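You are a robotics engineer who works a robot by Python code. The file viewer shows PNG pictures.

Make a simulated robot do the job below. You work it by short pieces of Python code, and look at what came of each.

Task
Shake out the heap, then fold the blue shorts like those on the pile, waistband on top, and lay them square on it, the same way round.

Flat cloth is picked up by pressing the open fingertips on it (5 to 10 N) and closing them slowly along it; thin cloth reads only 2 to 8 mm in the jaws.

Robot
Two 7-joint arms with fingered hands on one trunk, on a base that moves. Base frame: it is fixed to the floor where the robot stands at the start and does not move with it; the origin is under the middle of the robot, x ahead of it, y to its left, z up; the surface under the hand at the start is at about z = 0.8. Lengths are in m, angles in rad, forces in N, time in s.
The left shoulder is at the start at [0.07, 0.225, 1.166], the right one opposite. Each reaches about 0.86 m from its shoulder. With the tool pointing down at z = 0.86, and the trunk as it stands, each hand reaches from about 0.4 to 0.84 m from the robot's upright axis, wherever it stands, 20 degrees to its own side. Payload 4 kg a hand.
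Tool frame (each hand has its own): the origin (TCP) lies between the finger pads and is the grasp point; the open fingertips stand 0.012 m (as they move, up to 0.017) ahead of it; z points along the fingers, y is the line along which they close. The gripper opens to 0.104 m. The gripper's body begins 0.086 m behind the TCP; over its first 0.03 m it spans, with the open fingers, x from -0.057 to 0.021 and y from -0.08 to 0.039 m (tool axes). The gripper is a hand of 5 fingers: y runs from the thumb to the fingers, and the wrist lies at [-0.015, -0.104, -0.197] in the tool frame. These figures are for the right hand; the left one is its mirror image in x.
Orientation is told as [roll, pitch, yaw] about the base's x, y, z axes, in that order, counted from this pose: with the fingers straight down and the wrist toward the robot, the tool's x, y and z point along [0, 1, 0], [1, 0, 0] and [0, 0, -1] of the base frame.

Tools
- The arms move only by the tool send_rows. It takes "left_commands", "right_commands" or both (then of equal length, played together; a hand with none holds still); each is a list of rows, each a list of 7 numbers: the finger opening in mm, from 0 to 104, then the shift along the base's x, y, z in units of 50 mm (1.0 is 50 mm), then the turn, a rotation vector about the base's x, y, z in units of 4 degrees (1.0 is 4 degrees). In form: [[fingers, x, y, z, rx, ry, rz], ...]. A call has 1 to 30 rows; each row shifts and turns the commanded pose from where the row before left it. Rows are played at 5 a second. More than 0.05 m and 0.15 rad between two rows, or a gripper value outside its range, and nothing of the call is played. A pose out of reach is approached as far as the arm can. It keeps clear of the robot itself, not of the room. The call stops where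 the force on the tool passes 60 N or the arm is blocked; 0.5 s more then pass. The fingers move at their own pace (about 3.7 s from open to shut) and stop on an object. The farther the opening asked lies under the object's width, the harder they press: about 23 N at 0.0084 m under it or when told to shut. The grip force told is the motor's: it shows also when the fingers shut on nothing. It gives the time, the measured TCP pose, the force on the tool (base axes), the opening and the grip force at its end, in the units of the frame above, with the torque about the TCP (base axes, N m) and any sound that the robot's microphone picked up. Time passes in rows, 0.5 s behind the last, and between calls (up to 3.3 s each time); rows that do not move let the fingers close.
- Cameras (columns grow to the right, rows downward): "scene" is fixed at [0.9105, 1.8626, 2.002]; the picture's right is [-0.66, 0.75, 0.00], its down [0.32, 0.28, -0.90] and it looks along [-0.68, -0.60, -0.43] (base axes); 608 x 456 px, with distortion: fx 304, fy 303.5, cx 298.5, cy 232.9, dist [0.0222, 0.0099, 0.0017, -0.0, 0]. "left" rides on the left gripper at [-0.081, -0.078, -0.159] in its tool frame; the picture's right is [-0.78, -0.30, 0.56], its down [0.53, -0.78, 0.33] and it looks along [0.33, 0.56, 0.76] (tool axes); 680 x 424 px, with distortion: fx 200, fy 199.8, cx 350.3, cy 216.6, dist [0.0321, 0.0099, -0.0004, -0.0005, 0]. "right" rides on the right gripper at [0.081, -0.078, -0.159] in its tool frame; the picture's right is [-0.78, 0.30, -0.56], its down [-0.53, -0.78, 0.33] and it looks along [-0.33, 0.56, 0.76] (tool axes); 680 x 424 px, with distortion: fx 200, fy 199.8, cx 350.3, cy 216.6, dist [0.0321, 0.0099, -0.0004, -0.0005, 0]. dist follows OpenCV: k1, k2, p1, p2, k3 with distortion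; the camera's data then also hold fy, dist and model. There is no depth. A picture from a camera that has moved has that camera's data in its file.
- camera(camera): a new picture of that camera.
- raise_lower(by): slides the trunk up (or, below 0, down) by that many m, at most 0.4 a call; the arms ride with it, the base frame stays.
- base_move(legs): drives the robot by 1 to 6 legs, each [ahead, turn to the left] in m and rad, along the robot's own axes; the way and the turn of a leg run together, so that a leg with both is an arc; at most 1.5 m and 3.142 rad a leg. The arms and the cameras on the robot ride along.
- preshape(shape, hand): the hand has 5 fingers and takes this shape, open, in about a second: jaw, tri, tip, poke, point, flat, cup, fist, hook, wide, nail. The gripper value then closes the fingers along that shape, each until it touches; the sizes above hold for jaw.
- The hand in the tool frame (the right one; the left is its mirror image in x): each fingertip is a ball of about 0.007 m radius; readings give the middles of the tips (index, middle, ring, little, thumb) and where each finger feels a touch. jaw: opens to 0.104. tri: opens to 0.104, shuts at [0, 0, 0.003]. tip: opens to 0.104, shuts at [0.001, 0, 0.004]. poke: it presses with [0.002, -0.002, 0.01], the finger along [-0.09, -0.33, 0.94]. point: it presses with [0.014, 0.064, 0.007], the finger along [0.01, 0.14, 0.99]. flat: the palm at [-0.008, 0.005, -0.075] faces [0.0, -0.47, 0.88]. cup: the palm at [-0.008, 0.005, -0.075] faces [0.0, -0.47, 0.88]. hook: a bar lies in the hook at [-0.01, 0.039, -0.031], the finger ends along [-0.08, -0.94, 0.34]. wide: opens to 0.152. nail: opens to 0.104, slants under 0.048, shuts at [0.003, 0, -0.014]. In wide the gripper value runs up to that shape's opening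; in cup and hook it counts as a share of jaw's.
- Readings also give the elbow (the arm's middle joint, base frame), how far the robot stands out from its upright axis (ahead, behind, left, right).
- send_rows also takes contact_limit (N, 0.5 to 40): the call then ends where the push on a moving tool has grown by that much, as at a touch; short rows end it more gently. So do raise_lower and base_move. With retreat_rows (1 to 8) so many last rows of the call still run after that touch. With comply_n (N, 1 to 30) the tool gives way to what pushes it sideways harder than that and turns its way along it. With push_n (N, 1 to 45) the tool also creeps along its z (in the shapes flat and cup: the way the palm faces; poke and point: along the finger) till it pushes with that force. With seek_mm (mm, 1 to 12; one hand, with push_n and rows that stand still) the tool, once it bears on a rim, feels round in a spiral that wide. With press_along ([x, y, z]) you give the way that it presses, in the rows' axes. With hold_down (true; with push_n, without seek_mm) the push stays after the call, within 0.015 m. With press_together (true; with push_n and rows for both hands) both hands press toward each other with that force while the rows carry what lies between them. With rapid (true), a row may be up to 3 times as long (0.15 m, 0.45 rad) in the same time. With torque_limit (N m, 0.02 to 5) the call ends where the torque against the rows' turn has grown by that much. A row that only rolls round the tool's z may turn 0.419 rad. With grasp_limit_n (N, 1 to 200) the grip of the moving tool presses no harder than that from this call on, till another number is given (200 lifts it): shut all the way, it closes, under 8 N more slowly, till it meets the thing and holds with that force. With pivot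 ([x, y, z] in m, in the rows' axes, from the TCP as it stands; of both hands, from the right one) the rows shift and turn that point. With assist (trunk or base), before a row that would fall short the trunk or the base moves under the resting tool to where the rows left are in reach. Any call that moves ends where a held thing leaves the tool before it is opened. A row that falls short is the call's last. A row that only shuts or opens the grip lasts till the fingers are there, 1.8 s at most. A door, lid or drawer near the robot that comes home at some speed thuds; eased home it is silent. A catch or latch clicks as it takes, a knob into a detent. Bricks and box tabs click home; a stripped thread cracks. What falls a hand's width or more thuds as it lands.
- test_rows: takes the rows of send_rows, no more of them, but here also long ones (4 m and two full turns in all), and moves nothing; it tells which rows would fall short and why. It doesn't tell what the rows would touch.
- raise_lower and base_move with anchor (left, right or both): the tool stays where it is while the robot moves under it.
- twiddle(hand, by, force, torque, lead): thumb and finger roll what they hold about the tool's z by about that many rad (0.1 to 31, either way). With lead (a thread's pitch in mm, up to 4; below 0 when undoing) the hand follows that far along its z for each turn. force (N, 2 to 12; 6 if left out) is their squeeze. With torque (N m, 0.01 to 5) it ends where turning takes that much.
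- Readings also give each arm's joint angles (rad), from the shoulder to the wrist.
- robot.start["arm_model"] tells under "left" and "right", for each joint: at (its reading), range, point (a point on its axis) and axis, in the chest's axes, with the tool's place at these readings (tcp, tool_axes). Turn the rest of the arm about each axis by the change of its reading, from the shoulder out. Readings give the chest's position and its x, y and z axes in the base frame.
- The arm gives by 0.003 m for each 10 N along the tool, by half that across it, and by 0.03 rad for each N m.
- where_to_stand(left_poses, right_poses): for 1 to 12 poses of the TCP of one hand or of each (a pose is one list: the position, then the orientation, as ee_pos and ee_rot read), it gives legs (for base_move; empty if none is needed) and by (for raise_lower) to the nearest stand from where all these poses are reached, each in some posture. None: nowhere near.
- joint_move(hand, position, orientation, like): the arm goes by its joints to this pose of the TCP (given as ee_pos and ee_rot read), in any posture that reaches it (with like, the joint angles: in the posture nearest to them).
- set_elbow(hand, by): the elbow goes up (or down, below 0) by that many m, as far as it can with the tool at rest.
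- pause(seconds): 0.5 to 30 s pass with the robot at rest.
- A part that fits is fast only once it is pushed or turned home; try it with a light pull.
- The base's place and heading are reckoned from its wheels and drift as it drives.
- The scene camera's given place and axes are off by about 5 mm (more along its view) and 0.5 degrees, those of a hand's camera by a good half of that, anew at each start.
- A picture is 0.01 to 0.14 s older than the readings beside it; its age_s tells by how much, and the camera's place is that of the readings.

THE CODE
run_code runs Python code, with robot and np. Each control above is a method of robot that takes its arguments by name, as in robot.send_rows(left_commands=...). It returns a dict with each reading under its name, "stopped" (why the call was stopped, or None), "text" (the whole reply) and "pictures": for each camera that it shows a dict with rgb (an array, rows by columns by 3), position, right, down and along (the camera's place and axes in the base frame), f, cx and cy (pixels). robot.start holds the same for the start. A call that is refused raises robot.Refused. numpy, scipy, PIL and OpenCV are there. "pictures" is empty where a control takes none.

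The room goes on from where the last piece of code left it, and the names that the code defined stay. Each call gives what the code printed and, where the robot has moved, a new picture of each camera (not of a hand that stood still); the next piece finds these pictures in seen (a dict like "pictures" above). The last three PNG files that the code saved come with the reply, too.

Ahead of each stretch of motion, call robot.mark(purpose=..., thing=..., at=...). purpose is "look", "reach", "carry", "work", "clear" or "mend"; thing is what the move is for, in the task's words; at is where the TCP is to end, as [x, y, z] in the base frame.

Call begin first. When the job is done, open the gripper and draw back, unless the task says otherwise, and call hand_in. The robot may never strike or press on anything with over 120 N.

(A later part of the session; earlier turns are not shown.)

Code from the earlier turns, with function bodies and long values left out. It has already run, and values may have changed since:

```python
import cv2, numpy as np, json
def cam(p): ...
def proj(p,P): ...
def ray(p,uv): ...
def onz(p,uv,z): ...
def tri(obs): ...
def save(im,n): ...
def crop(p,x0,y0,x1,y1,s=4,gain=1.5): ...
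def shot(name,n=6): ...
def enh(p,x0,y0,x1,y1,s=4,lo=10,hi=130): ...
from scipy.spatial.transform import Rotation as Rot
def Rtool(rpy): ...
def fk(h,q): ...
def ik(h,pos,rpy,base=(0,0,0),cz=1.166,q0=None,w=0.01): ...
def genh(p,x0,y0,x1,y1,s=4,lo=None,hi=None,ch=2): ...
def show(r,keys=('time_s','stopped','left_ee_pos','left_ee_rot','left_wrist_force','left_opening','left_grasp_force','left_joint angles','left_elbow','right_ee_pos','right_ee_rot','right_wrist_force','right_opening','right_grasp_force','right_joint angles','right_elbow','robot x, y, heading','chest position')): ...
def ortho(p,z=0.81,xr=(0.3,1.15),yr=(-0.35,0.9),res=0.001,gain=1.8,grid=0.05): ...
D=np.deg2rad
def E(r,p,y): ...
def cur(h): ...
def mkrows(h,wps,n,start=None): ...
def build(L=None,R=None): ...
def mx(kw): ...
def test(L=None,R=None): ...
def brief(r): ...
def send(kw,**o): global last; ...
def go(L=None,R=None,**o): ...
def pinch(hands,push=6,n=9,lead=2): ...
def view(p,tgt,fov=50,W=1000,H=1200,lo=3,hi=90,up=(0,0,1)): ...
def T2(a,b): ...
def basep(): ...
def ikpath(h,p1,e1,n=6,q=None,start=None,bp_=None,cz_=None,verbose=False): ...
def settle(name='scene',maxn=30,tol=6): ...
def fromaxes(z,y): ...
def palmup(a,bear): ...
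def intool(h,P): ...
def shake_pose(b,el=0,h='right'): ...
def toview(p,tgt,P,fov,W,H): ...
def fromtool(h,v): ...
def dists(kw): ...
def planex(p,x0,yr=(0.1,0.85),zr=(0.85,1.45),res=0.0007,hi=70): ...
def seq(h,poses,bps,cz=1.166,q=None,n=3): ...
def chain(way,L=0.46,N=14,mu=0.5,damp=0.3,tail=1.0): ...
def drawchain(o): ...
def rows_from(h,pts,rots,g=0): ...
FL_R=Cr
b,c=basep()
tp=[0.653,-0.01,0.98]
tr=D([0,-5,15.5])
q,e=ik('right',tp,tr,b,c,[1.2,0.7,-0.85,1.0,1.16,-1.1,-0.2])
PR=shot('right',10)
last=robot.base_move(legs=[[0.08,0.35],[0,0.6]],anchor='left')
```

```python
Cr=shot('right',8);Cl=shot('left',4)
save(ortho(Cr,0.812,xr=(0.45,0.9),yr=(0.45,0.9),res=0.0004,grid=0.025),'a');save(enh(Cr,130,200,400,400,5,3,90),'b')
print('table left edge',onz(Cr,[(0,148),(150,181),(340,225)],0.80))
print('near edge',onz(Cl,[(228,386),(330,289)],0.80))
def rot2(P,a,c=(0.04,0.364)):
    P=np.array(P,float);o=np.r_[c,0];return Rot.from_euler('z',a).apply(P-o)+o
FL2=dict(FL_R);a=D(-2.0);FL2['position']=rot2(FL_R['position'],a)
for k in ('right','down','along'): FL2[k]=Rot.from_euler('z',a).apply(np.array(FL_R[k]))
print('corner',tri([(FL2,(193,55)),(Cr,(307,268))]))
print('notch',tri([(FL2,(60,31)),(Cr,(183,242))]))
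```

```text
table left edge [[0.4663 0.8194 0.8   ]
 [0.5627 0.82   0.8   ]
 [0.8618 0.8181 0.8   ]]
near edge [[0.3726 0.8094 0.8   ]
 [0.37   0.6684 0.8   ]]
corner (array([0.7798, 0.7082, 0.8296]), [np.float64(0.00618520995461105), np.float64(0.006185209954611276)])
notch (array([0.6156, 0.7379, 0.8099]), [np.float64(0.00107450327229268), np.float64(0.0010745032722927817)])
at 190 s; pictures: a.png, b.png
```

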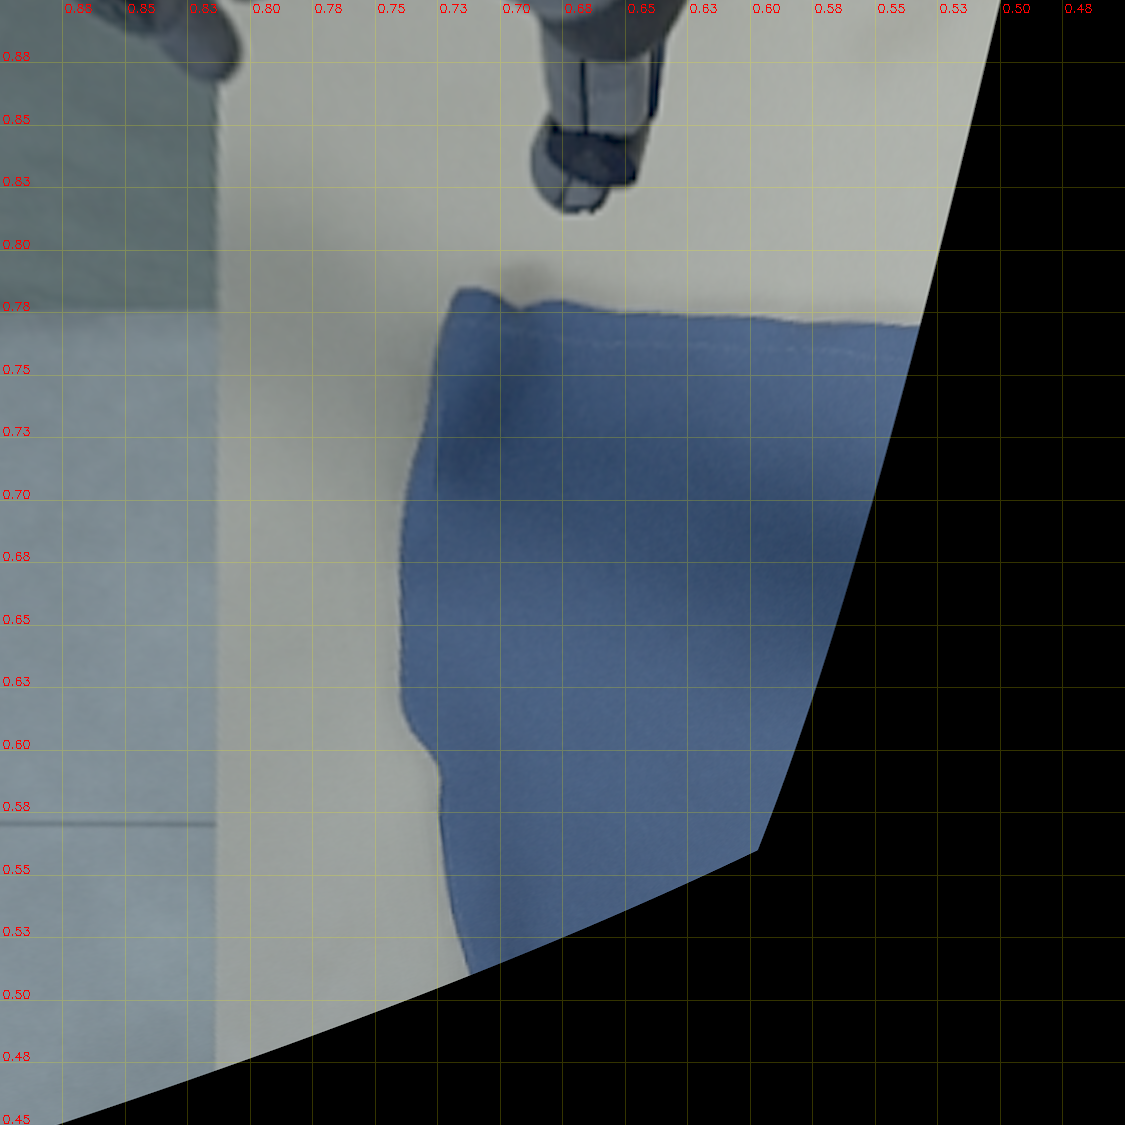

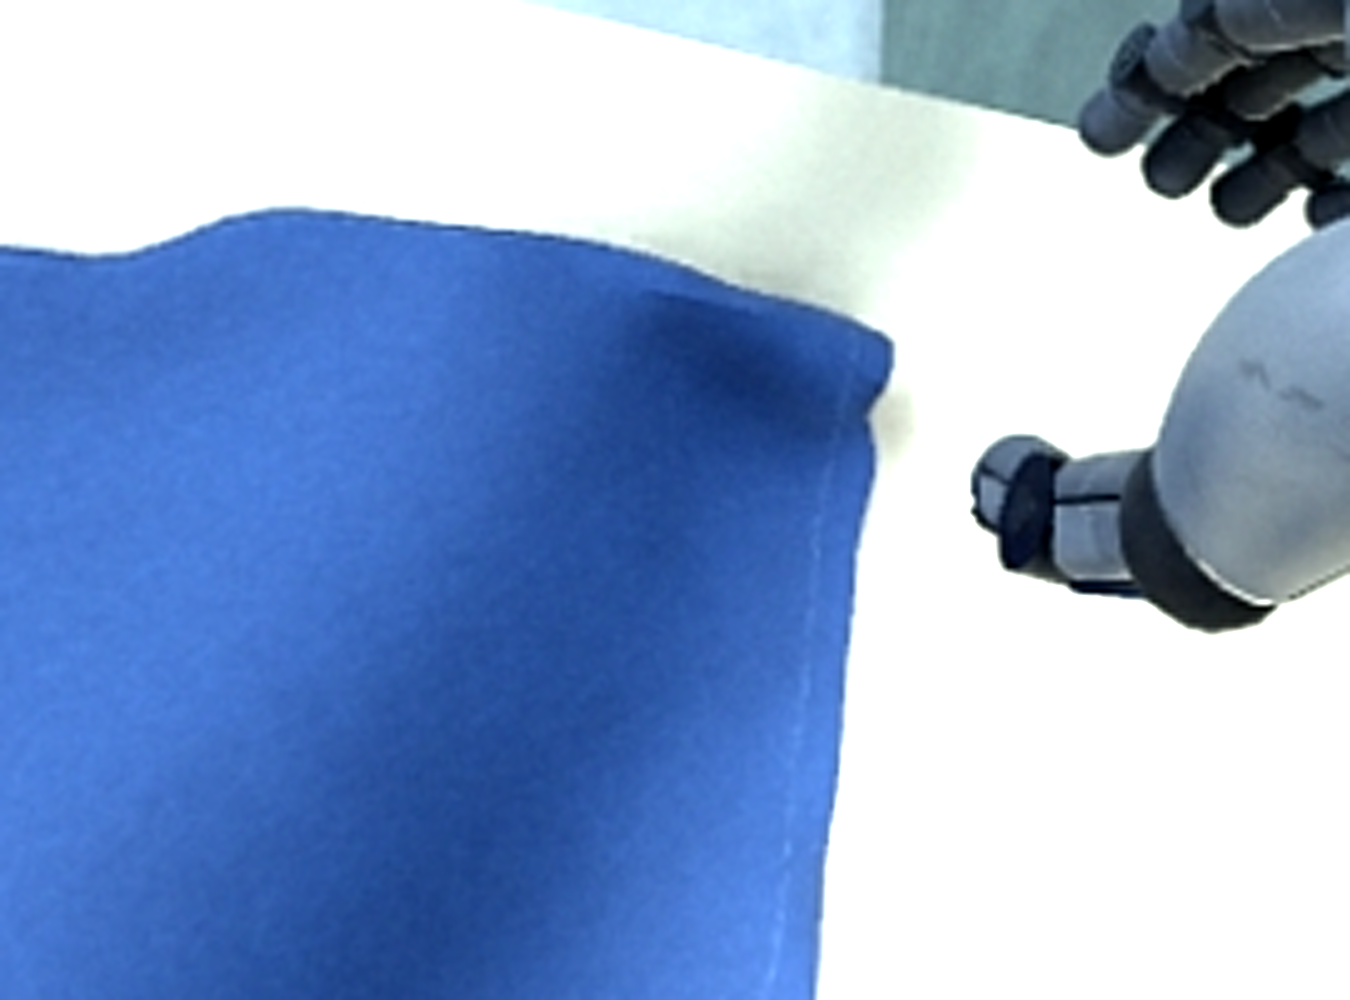

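```python
RP=E(0,-3,80)
test(None,[(7,(0.750,0.708,0.84),RP,56),(10,(0.750,0.708,0.805),RP,56)])
print(ikpath('right',(0.750,0.708,0.812),RP))
```

```text
{'right_commands': (np.float64(0.024), np.float64(0.031))}
every row is in reach
right fingertips at the last pose, as now bent (base frame): [[0.75, 0.744, 0.803], [0.767, 0.741, 0.803], [0.783, 0.739, 0.806], [0.798, 0.737, 0.819], [0.744, 0.673, 0.8]]
(array([ 0.9908,  0.6144, -0.7889,  0.8294,  1.3215, -0.9269, -0.5907]), np.float64(2.386580086042869e-06), array([0.5475, 0.3534, 1.0252]))
at 190 s; pictures: scene
```

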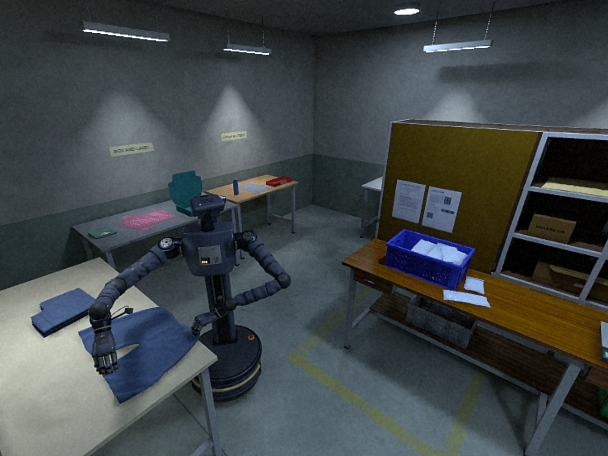

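```python
RP=E(0,1,80)
robot.mark(purpose="reach",thing="outer hem corner of the left leg of the blue shorts",at=[0.750,0.708,0.812])
go(None,[(7,(0.750,0.708,0.835),RP,56)])
go(None,[(5,(0.750,0.708,0.80),RP,56)],contact_limit=6)
Cr=shot('right',4);save(enh(Cr,230,160,450,350,5,3,80),'a')
```

```text
t 191.8 stopped None
left [0.3575, 0.6235, 0.8194] [  0.2 -29.8 -22. ] F [0.3, 1.1, -1.9] open 0.0 grip 22.6 q [1.07, 0.597, -1.761, 1.96, 0.117, -0.248, 0.937] elb [-0.069, 0.858, 1.026]
right [0.7499, 0.7072, 0.8349] [-0.3  1.  80. ] F [1.7, 0.8, 1.2] open 0.0554 grip 0.2 q [1.058, 0.597, -0.805, 0.819, 1.262, -1.03, -0.536] elb [0.5511, 0.364, 1.04]
   right joints allow a turn about the tool's z of: [1.92, -0.349]
t 193.7 stopped stopped in row 5 (right hand): the force on the tool changed by as much as was asked; the commanded pose now lies on the row's line, as far along as the tool got
left [0.3572, 0.6232, 0.8196] [  0.2 -29.9 -22. ] F [0.9, 0.2, -2.4] open 0.0 grip 23.1 q [1.07, 0.597, -1.761, 1.96, 0.117, -0.248, 0.939] elb [-0.069, 0.858, 1.026]
right [0.7502, 0.709, 0.8124] [ 0.   1.2 79.9] F [1.0, 0.8, 0.4] open 0.0554 grip 0.1 q [1.045, 0.559, -0.794, 0.738, 1.265, -0.997, -0.592] elb [0.545, 0.374, 1.034]
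   right_touch: [-, [-0.0074, 0.035, 0.012], -, -, -]
   right joints allow a turn about the tool's z of: [1.92, -0.175]
   stopped in row 5 (right hand): the force on the tool changed by as much as was asked; the commanded pose now lies on the row's line, as far along as the tool got
at 194 s; pictures: scene, right, a.png
```

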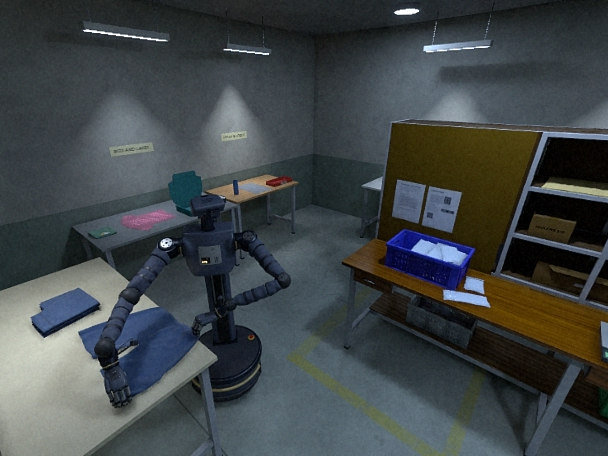

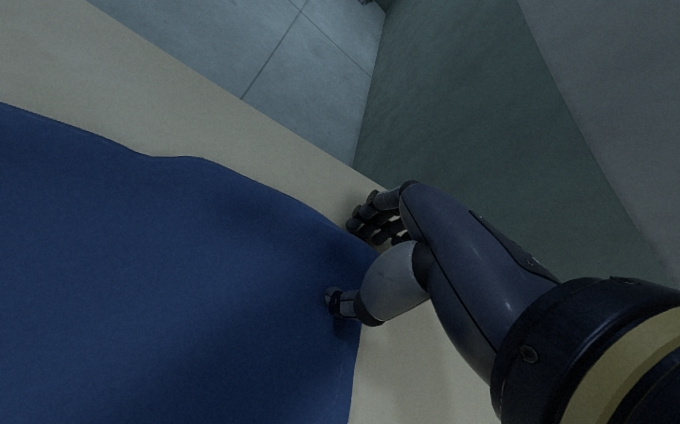

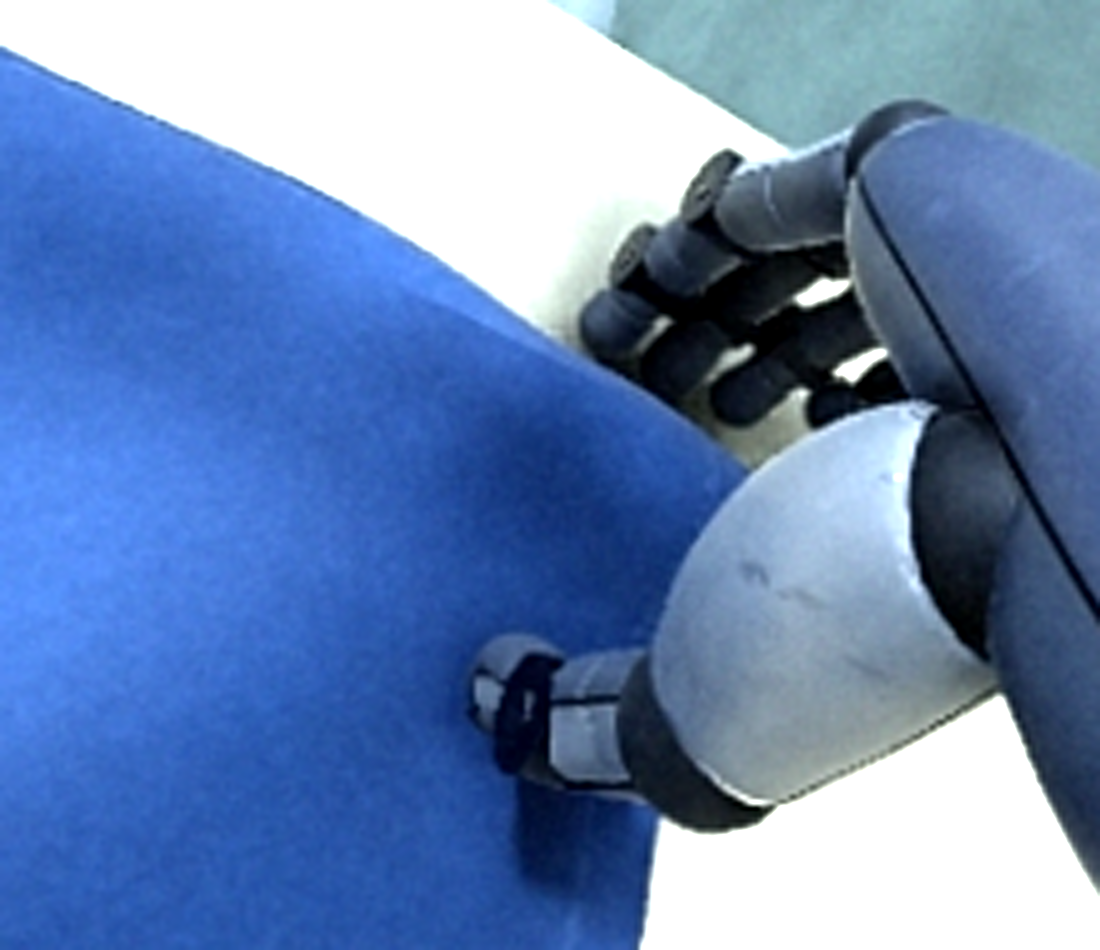

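```python
yv=Rtool(last['right_ee_rot'])[:,1];sh=-0.008*np.array([yv[0],yv[1],0])/10/0.05
rows=[[56.,0,0,0,0,0,0]]*2+[[56*(1-(i+1)/10),float(sh[0]),float(sh[1]),0,0,0,0] for i in range(10)]+[[0,0,0,0,0,0,0]]*2
send(dict(right_commands=rows),push_n=5)
print(last['right_fingertips'])
Cr=shot('right',4);save(enh(Cr,230,160,450,350,5,3,80),'a')
```

```text
t 197.4 stopped None
left [0.357, 0.6233, 0.8196] [  0.2 -29.9 -22. ] F [1.1, 0.3, -2.4] open 0.0 grip 22.9 q [1.07, 0.597, -1.761, 1.96, 0.117, -0.248, 0.937] elb [-0.069, 0.858, 1.026]
right [0.7487, 0.7016, 0.8115] [ 0.1  0.9 79.9] F [2.7, 2.2, 4.8] open 0.0079 grip 23.2 q [1.019, 0.586, -0.785, 0.791, 1.267, -0.997, -0.574] elb [0.546, 0.363, 1.03]
   right_touch: [[0.0102, 0.0144, 0.0126], -, -, -, -]
   right joints allow a turn about the tool's z of: [1.92, -0.349]
[[0.0064, 0.0134, 0.0036], [-0.0112, 0.0112, 0.0039], [-0.0263, 0.0062, 0.0002], [-0.0432, 0.0091, -0.012], [0.003, -0.0003, -0.0011]]
at 197 s; pictures: scene, right, a.png
```

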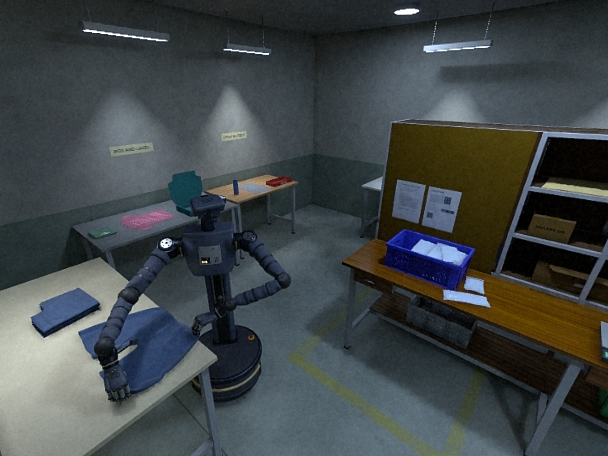

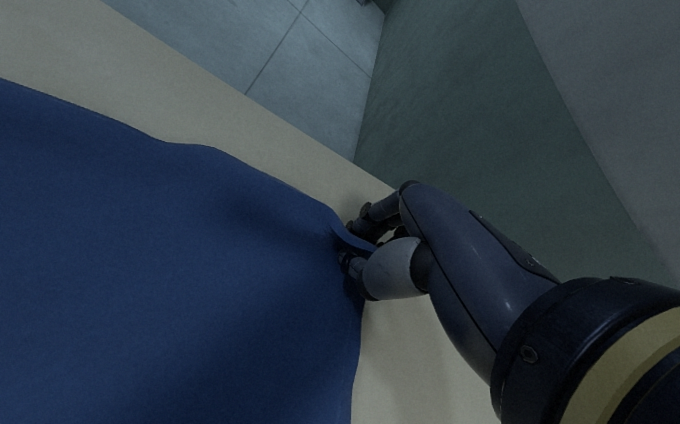

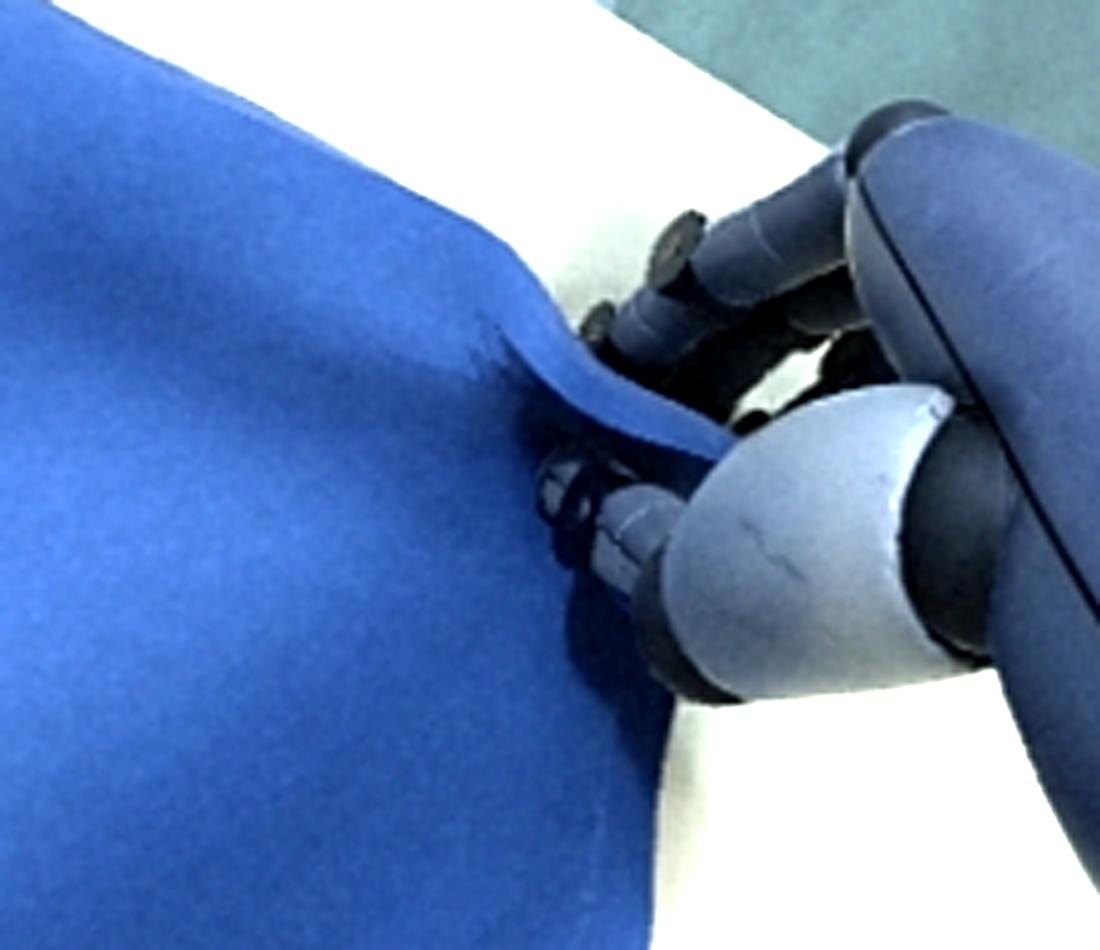

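```python
def arcpts(p0,foot,angs,zc=0.808,k=1.0,r=None):
    p0=np.array(p0);d=np.r_[p0[:2]-foot,0];R=np.linalg.norm(d) if r is None else r;u=d/np.linalg.norm(d)
    return [np.r_[foot,zc]+R*(np.cos(D(a))*u+k*np.sin(D(a))*np.array([0,0,1.])) for a in angs]
fL=np.array([0.350,0.454]);fR=np.array([0.738,0.436])
pl=arcpts(last['left_ee_pos'],fL,[25,55,85],zc=0.812,r=0.162,k=0.93);pr=arcpts(last['right_ee_pos'],fR,[25,55,85],zc=0.808,r=0.26,k=0.97)
print(pl,pr)
Lw=[(5,pl[0],E(0,-22,-32),0),(10,pl[1],E(0,-12,-48),0),(15,pl[2],E(0,-5,-65),0)]
Rw=[(5,pr[0],E(0,0,82),0),(10,pr[1],E(0,-3,84),0),(15,pr[2],E(0,-5,86),0)]
test(Lw,Rw);print(dists(build(Lw,Rw)),np.linalg.norm(np.array(last['left_ee_pos'])-last['right_ee_pos']))
```

```text
[array([0.3561, 0.6007, 0.8757]), array([0.3538, 0.5468, 0.9354]), array([0.3506, 0.4681, 0.9621])] [array([0.7475, 0.6714, 0.9146]), array([0.744 , 0.585 , 1.0146]), array([0.7389, 0.4586, 1.0592])]
{'left_commands': (np.float64(0.02), np.float64(0.066)), 'right_commands': (np.float64(0.032), np.float64(0.013))}
every row is in reach
left fingertips at the last pose, as now bent (base frame): [[0.34, 0.454, 0.957], [0.363, 0.471, 0.959], [0.377, 0.481, 0.961], [0.39, 0.486, 0.974], [0.346, 0.468, 0.96]]
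right fingertips at the last pose, as now bent (base frame): [[0.733, 0.471, 1.053], [0.751, 0.468, 1.053], [0.766, 0.462, 1.056], [0.782, 0.463, 1.069], [0.736, 0.457, 1.057]]
[0.3993 0.399  0.399  0.3993 0.3997 0.3996 0.3995 0.3995 0.3997 0.3999 0.3997 0.3995 0.3997 0.4    0.4004] 0.3995314630914567
at 197 s; pictures: scene
```

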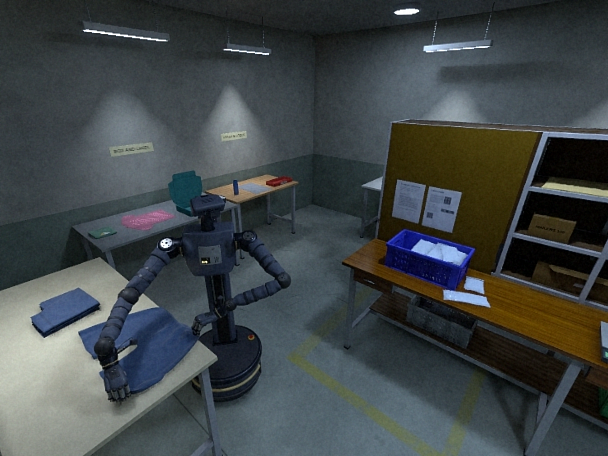

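```python
pl[0][0]=0.350;pl[1][0]=0.344;pl[2][0]=0.339
Lw=[(5,pl[0],E(0,-22,-32),0),(10,pl[1],E(0,-12,-48),0),(15,pl[2],E(0,-5,-65),0)]
robot.mark(purpose="work",thing="fold the blue shorts leg on leg",at=[float(v) for v in pr[2]])
go(Lw,Rw)
Cs=shot('scene',3);im,ms=view(Cs,(0.56,0.45,0.9),24,W=1200,H=900,hi=120);save(im,'a')
```

```text
t 201.7 stopped None
left [0.3404, 0.4683, 0.9619] [ -0.1  -5.  -64.9] F [1.3, -1.2, -2.2] open 0.0 grip 22.7 q [2.304, -0.187, -2.222, 1.936, 0.52, 0.318, 1.374] elb [0.122, 0.703, 1.373]
right [0.7393, 0.457, 1.0559] [ 0.3 -4.9 86. ] F [0.4, 0.4, -2.1] open 0.0066 grip 22.7 q [0.836, 1.391, -0.457, 1.487, 1.819, -1.332, -0.583] elb [0.548, 0.123, 1.134]
   left joints allow a turn about the tool's z of: [0.524, -1.396]
   right joints allow a turn about the tool's z of: [1.92, -1.047]
at 203 s; pictures: scene, right, left, a.png
```

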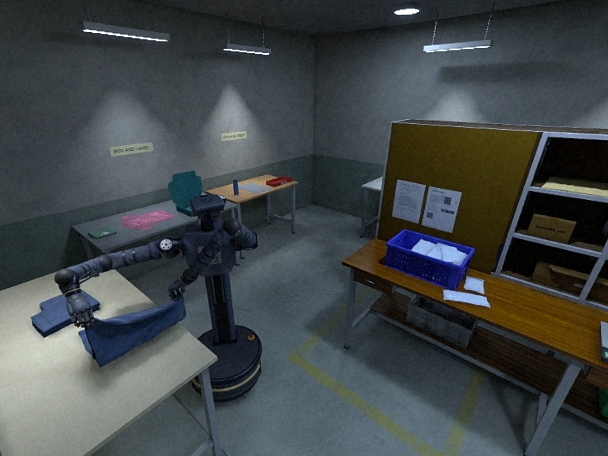

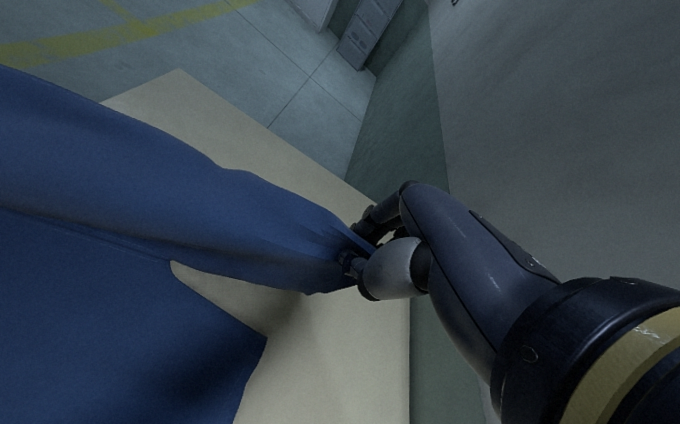

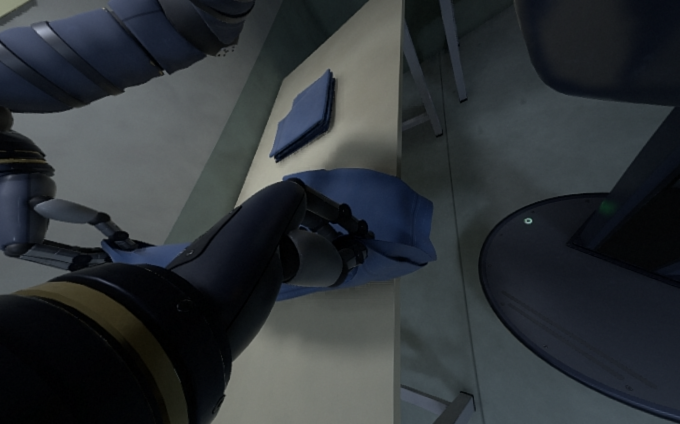

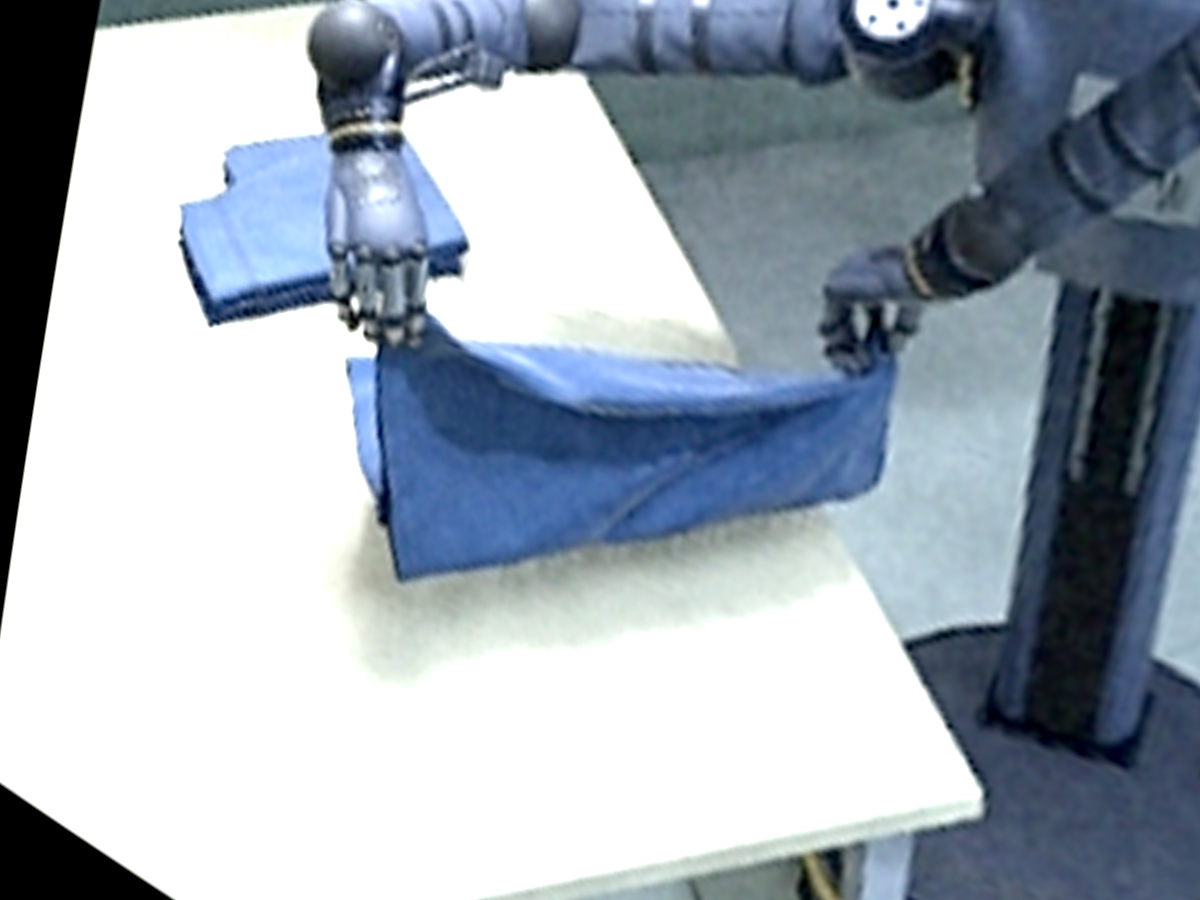

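```python
robot.mark(purpose="work",thing="fold the blue shorts leg on leg",at=last['right_ee_pos'])
last=robot.base_move(legs=[[0,-0.58]],anchor='both');brief(last);print(last['robot x, y, heading'],last['chest position'])
Cr=shot('right',6);Cl=shot('left',6)
save(ortho(Cr,0.808,xr=(0.3,0.9),yr=(0.1,0.9),res=0.0007),'a');save(ortho(Cl,0.80,xr=(0.2,0.95),yr=(-0.3,0.7),res=0.0008),'b');save(enh(Cl,260,130,480,330,5,3,100),'c')
```

```text
t 208.5 stopped None
left [0.3372, 0.4763, 0.9617] [  0.1  -4.9 -63.7] F [4.7, -1.6, -0.5] open 0.0 grip 23.0 q [2.356, 0.408, -2.454, 2.409, 0.559, -0.084, 1.335] elb [0.206, 0.788, 1.372]
right [0.736, 0.4755, 1.0561] [ 0.4 -4.9 87.6] F [-0.1, -5.5, 0.4] open 0.0066 grip 22.7 q [1.415, 0.328, -0.775, 0.841, 1.464, -1.484, -0.784] elb [0.507, 0.192, 1.13]
[0.0355, 0.368, 0.339] [0.0388, 0.364, 1.1654]
at 209 s; pictures: scene, right, left, a.png, b.png, c.png
```

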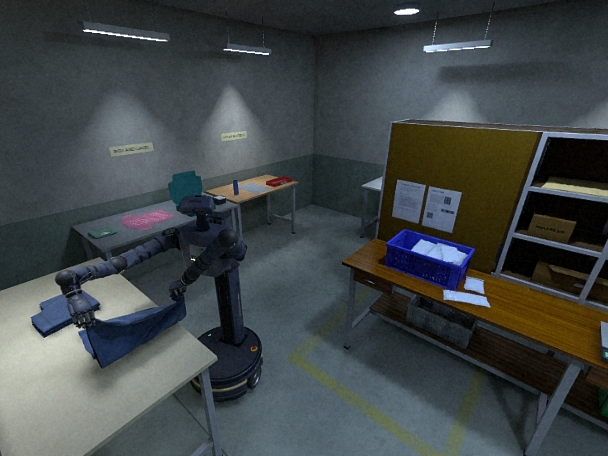

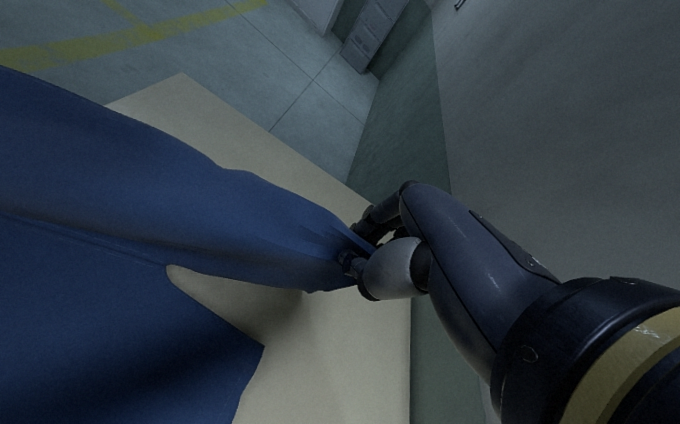

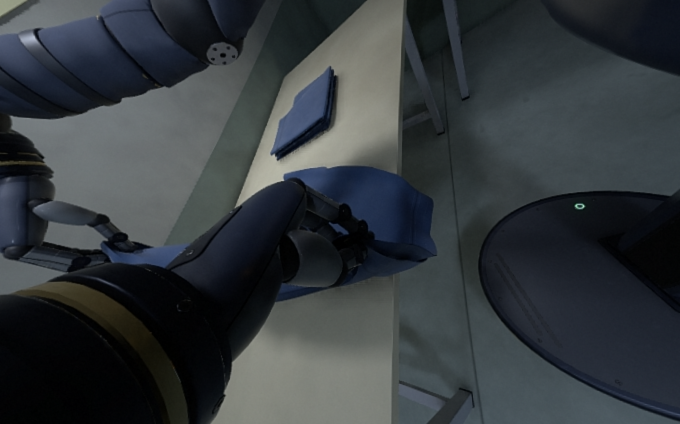

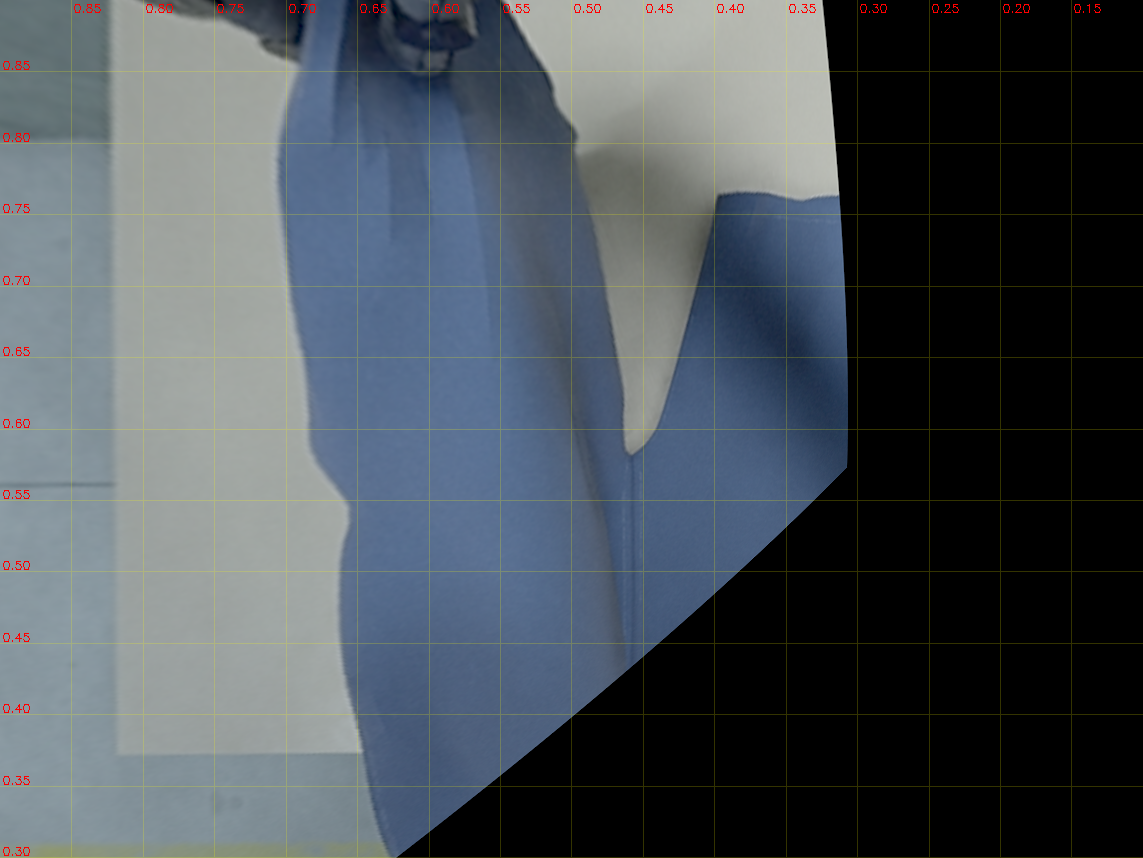

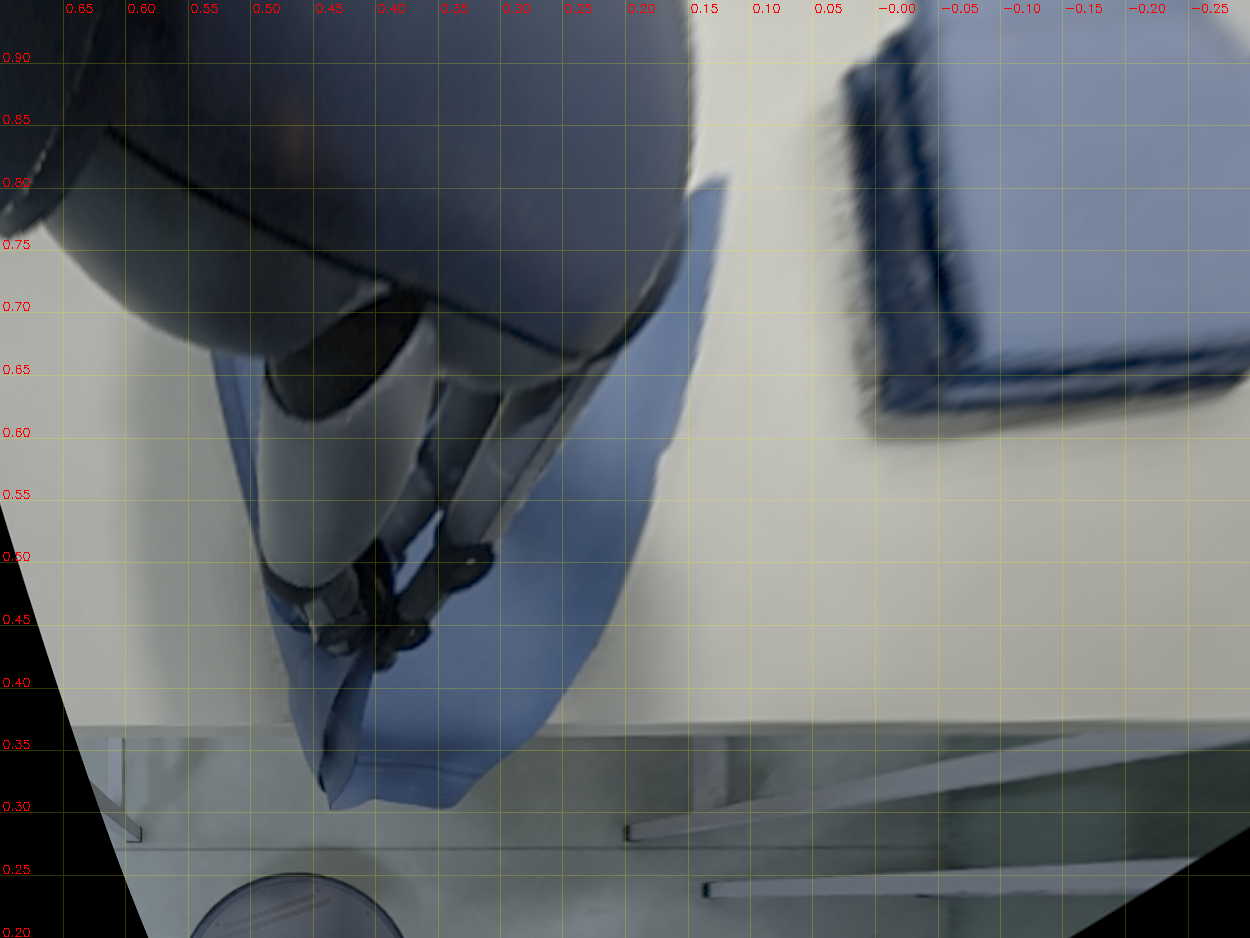

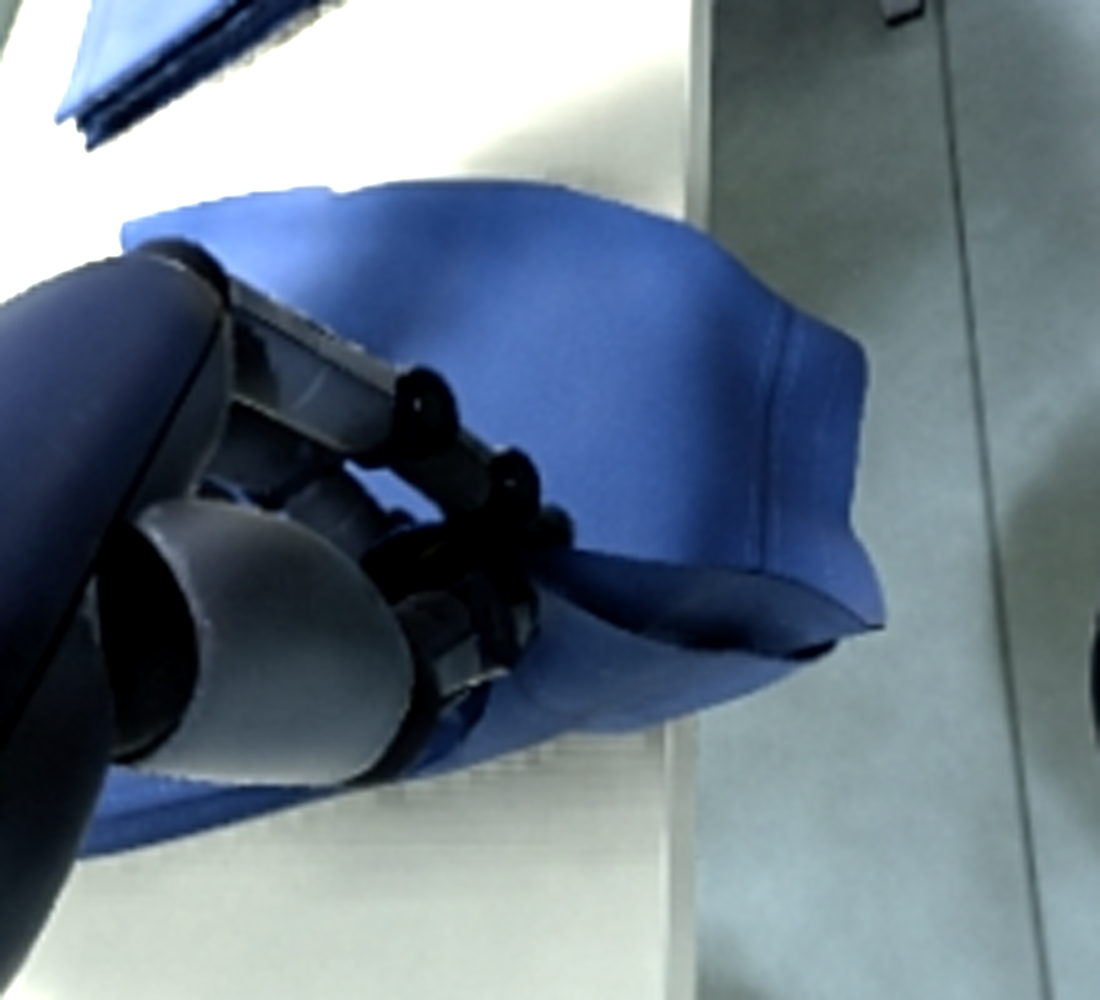

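```python
yc=0.457
Lw=[(5,(0.333,yc-0.06,0.95),E(0,-2,-82),0),(10,(0.330,yc-0.128,0.895),E(0,0,-100),0),(16,(0.328,yc-0.160,0.822),E(0,0,-115),0)]
Rw=[(5,(0.739,yc-0.10,1.04),E(0,-3,90),0),(10,(0.742,yc-0.208,0.955),E(0,0,92),0),(16,(0.744,yc-0.260,0.838),E(0,3,95),0)]
test(Lw,Rw);print(dists(build(Lw,Rw)))
print(ikpath('left',Lw[-1][1],Lw[-1][2]),ikpath('right',Rw[-1][1],Rw[-1][2]))
```

```text
{'left_commands': (np.float64(0.019), np.float64(0.065)), 'right_commands': (np.float64(0.029), np.float64(0.013))}
every row is in reach
left fingertips at the last pose, as now bent (base frame): [[0.31, 0.297, 0.817], [0.337, 0.29, 0.819], [0.354, 0.285, 0.822], [0.366, 0.277, 0.834], [0.324, 0.3, 0.821]]
right fingertips at the last pose, as now bent (base frame): [[0.74, 0.21, 0.833], [0.754, 0.208, 0.834], [0.771, 0.205, 0.838], [0.786, 0.21, 0.849], [0.743, 0.196, 0.839]]
[0.4106 0.412  0.4138 0.4158 0.4178 0.419  0.4202 0.4214 0.4227 0.424  0.4245 0.4252 0.426  0.4268 0.4275 0.4281]
(array([ 1.9356, -0.3512, -2.351 ,  1.7544,  0.0759,  0.3287,  1.3786]), np.float64(1.203561397974749e-05), array([0.3455, 0.5759, 1.2612])) (array([ 1.019 ,  0.7332, -0.7248,  0.804 ,  1.5621, -1.5094, -1.4409]), np.float64(2.052456753037113e-06), array([0.4611, 0.0505, 1.045 ]))
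at 209 s; pictures: scene
```

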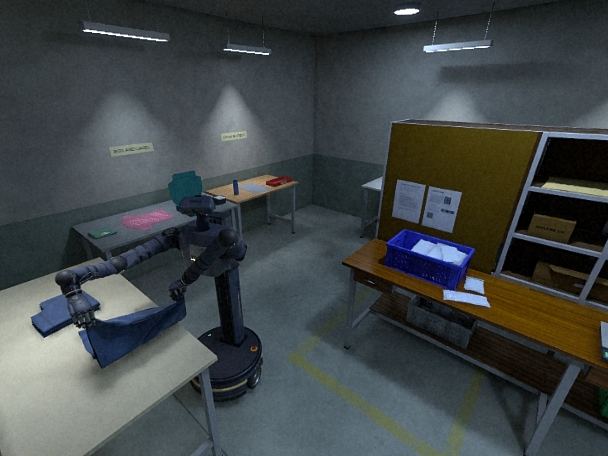

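```python
robot.mark(purpose="work",thing="fold the blue shorts leg on leg",at=[0.744,0.197,0.838])
go(Lw,Rw)
Cs=shot('scene',5);Cr=shot('right',5);Cl=shot('left',5)
save(ortho(Cs,0.815,xr=(0.25,0.9),yr=(0.0,0.65),res=0.0007),'a');save(enh(Cr,0,60,460,400,3,3,100),'b');save(enh(Cl,200,60,600,400,3,3,100),'c')
```

```text
t 213.4 stopped None
left [0.3285, 0.2968, 0.8221] [  -0.1    0.  -115. ] F [1.5, -0.2, 1.7] open 0.0 grip 23.1 q [1.869, -0.291, -2.292, 1.752, -0.265, 0.342, 1.665] elb [0.351, 0.597, 1.244]
right [0.7444, 0.1969, 0.8378] [ 0.   2.8 95. ] F [0.2, 0.6, -0.1] open 0.0066 grip 23.5 q [1.019, 0.73, -0.716, 0.798, 1.557, -1.515, -1.443] elb [0.461, 0.051, 1.044]
   left joints allow a turn about the tool's z of: [0.524, -0.524]
   right joints allow a turn about the tool's z of: [3.84, -0.349]
at 213 s; pictures: scene, right, left, a.png, b.png, c.png
```

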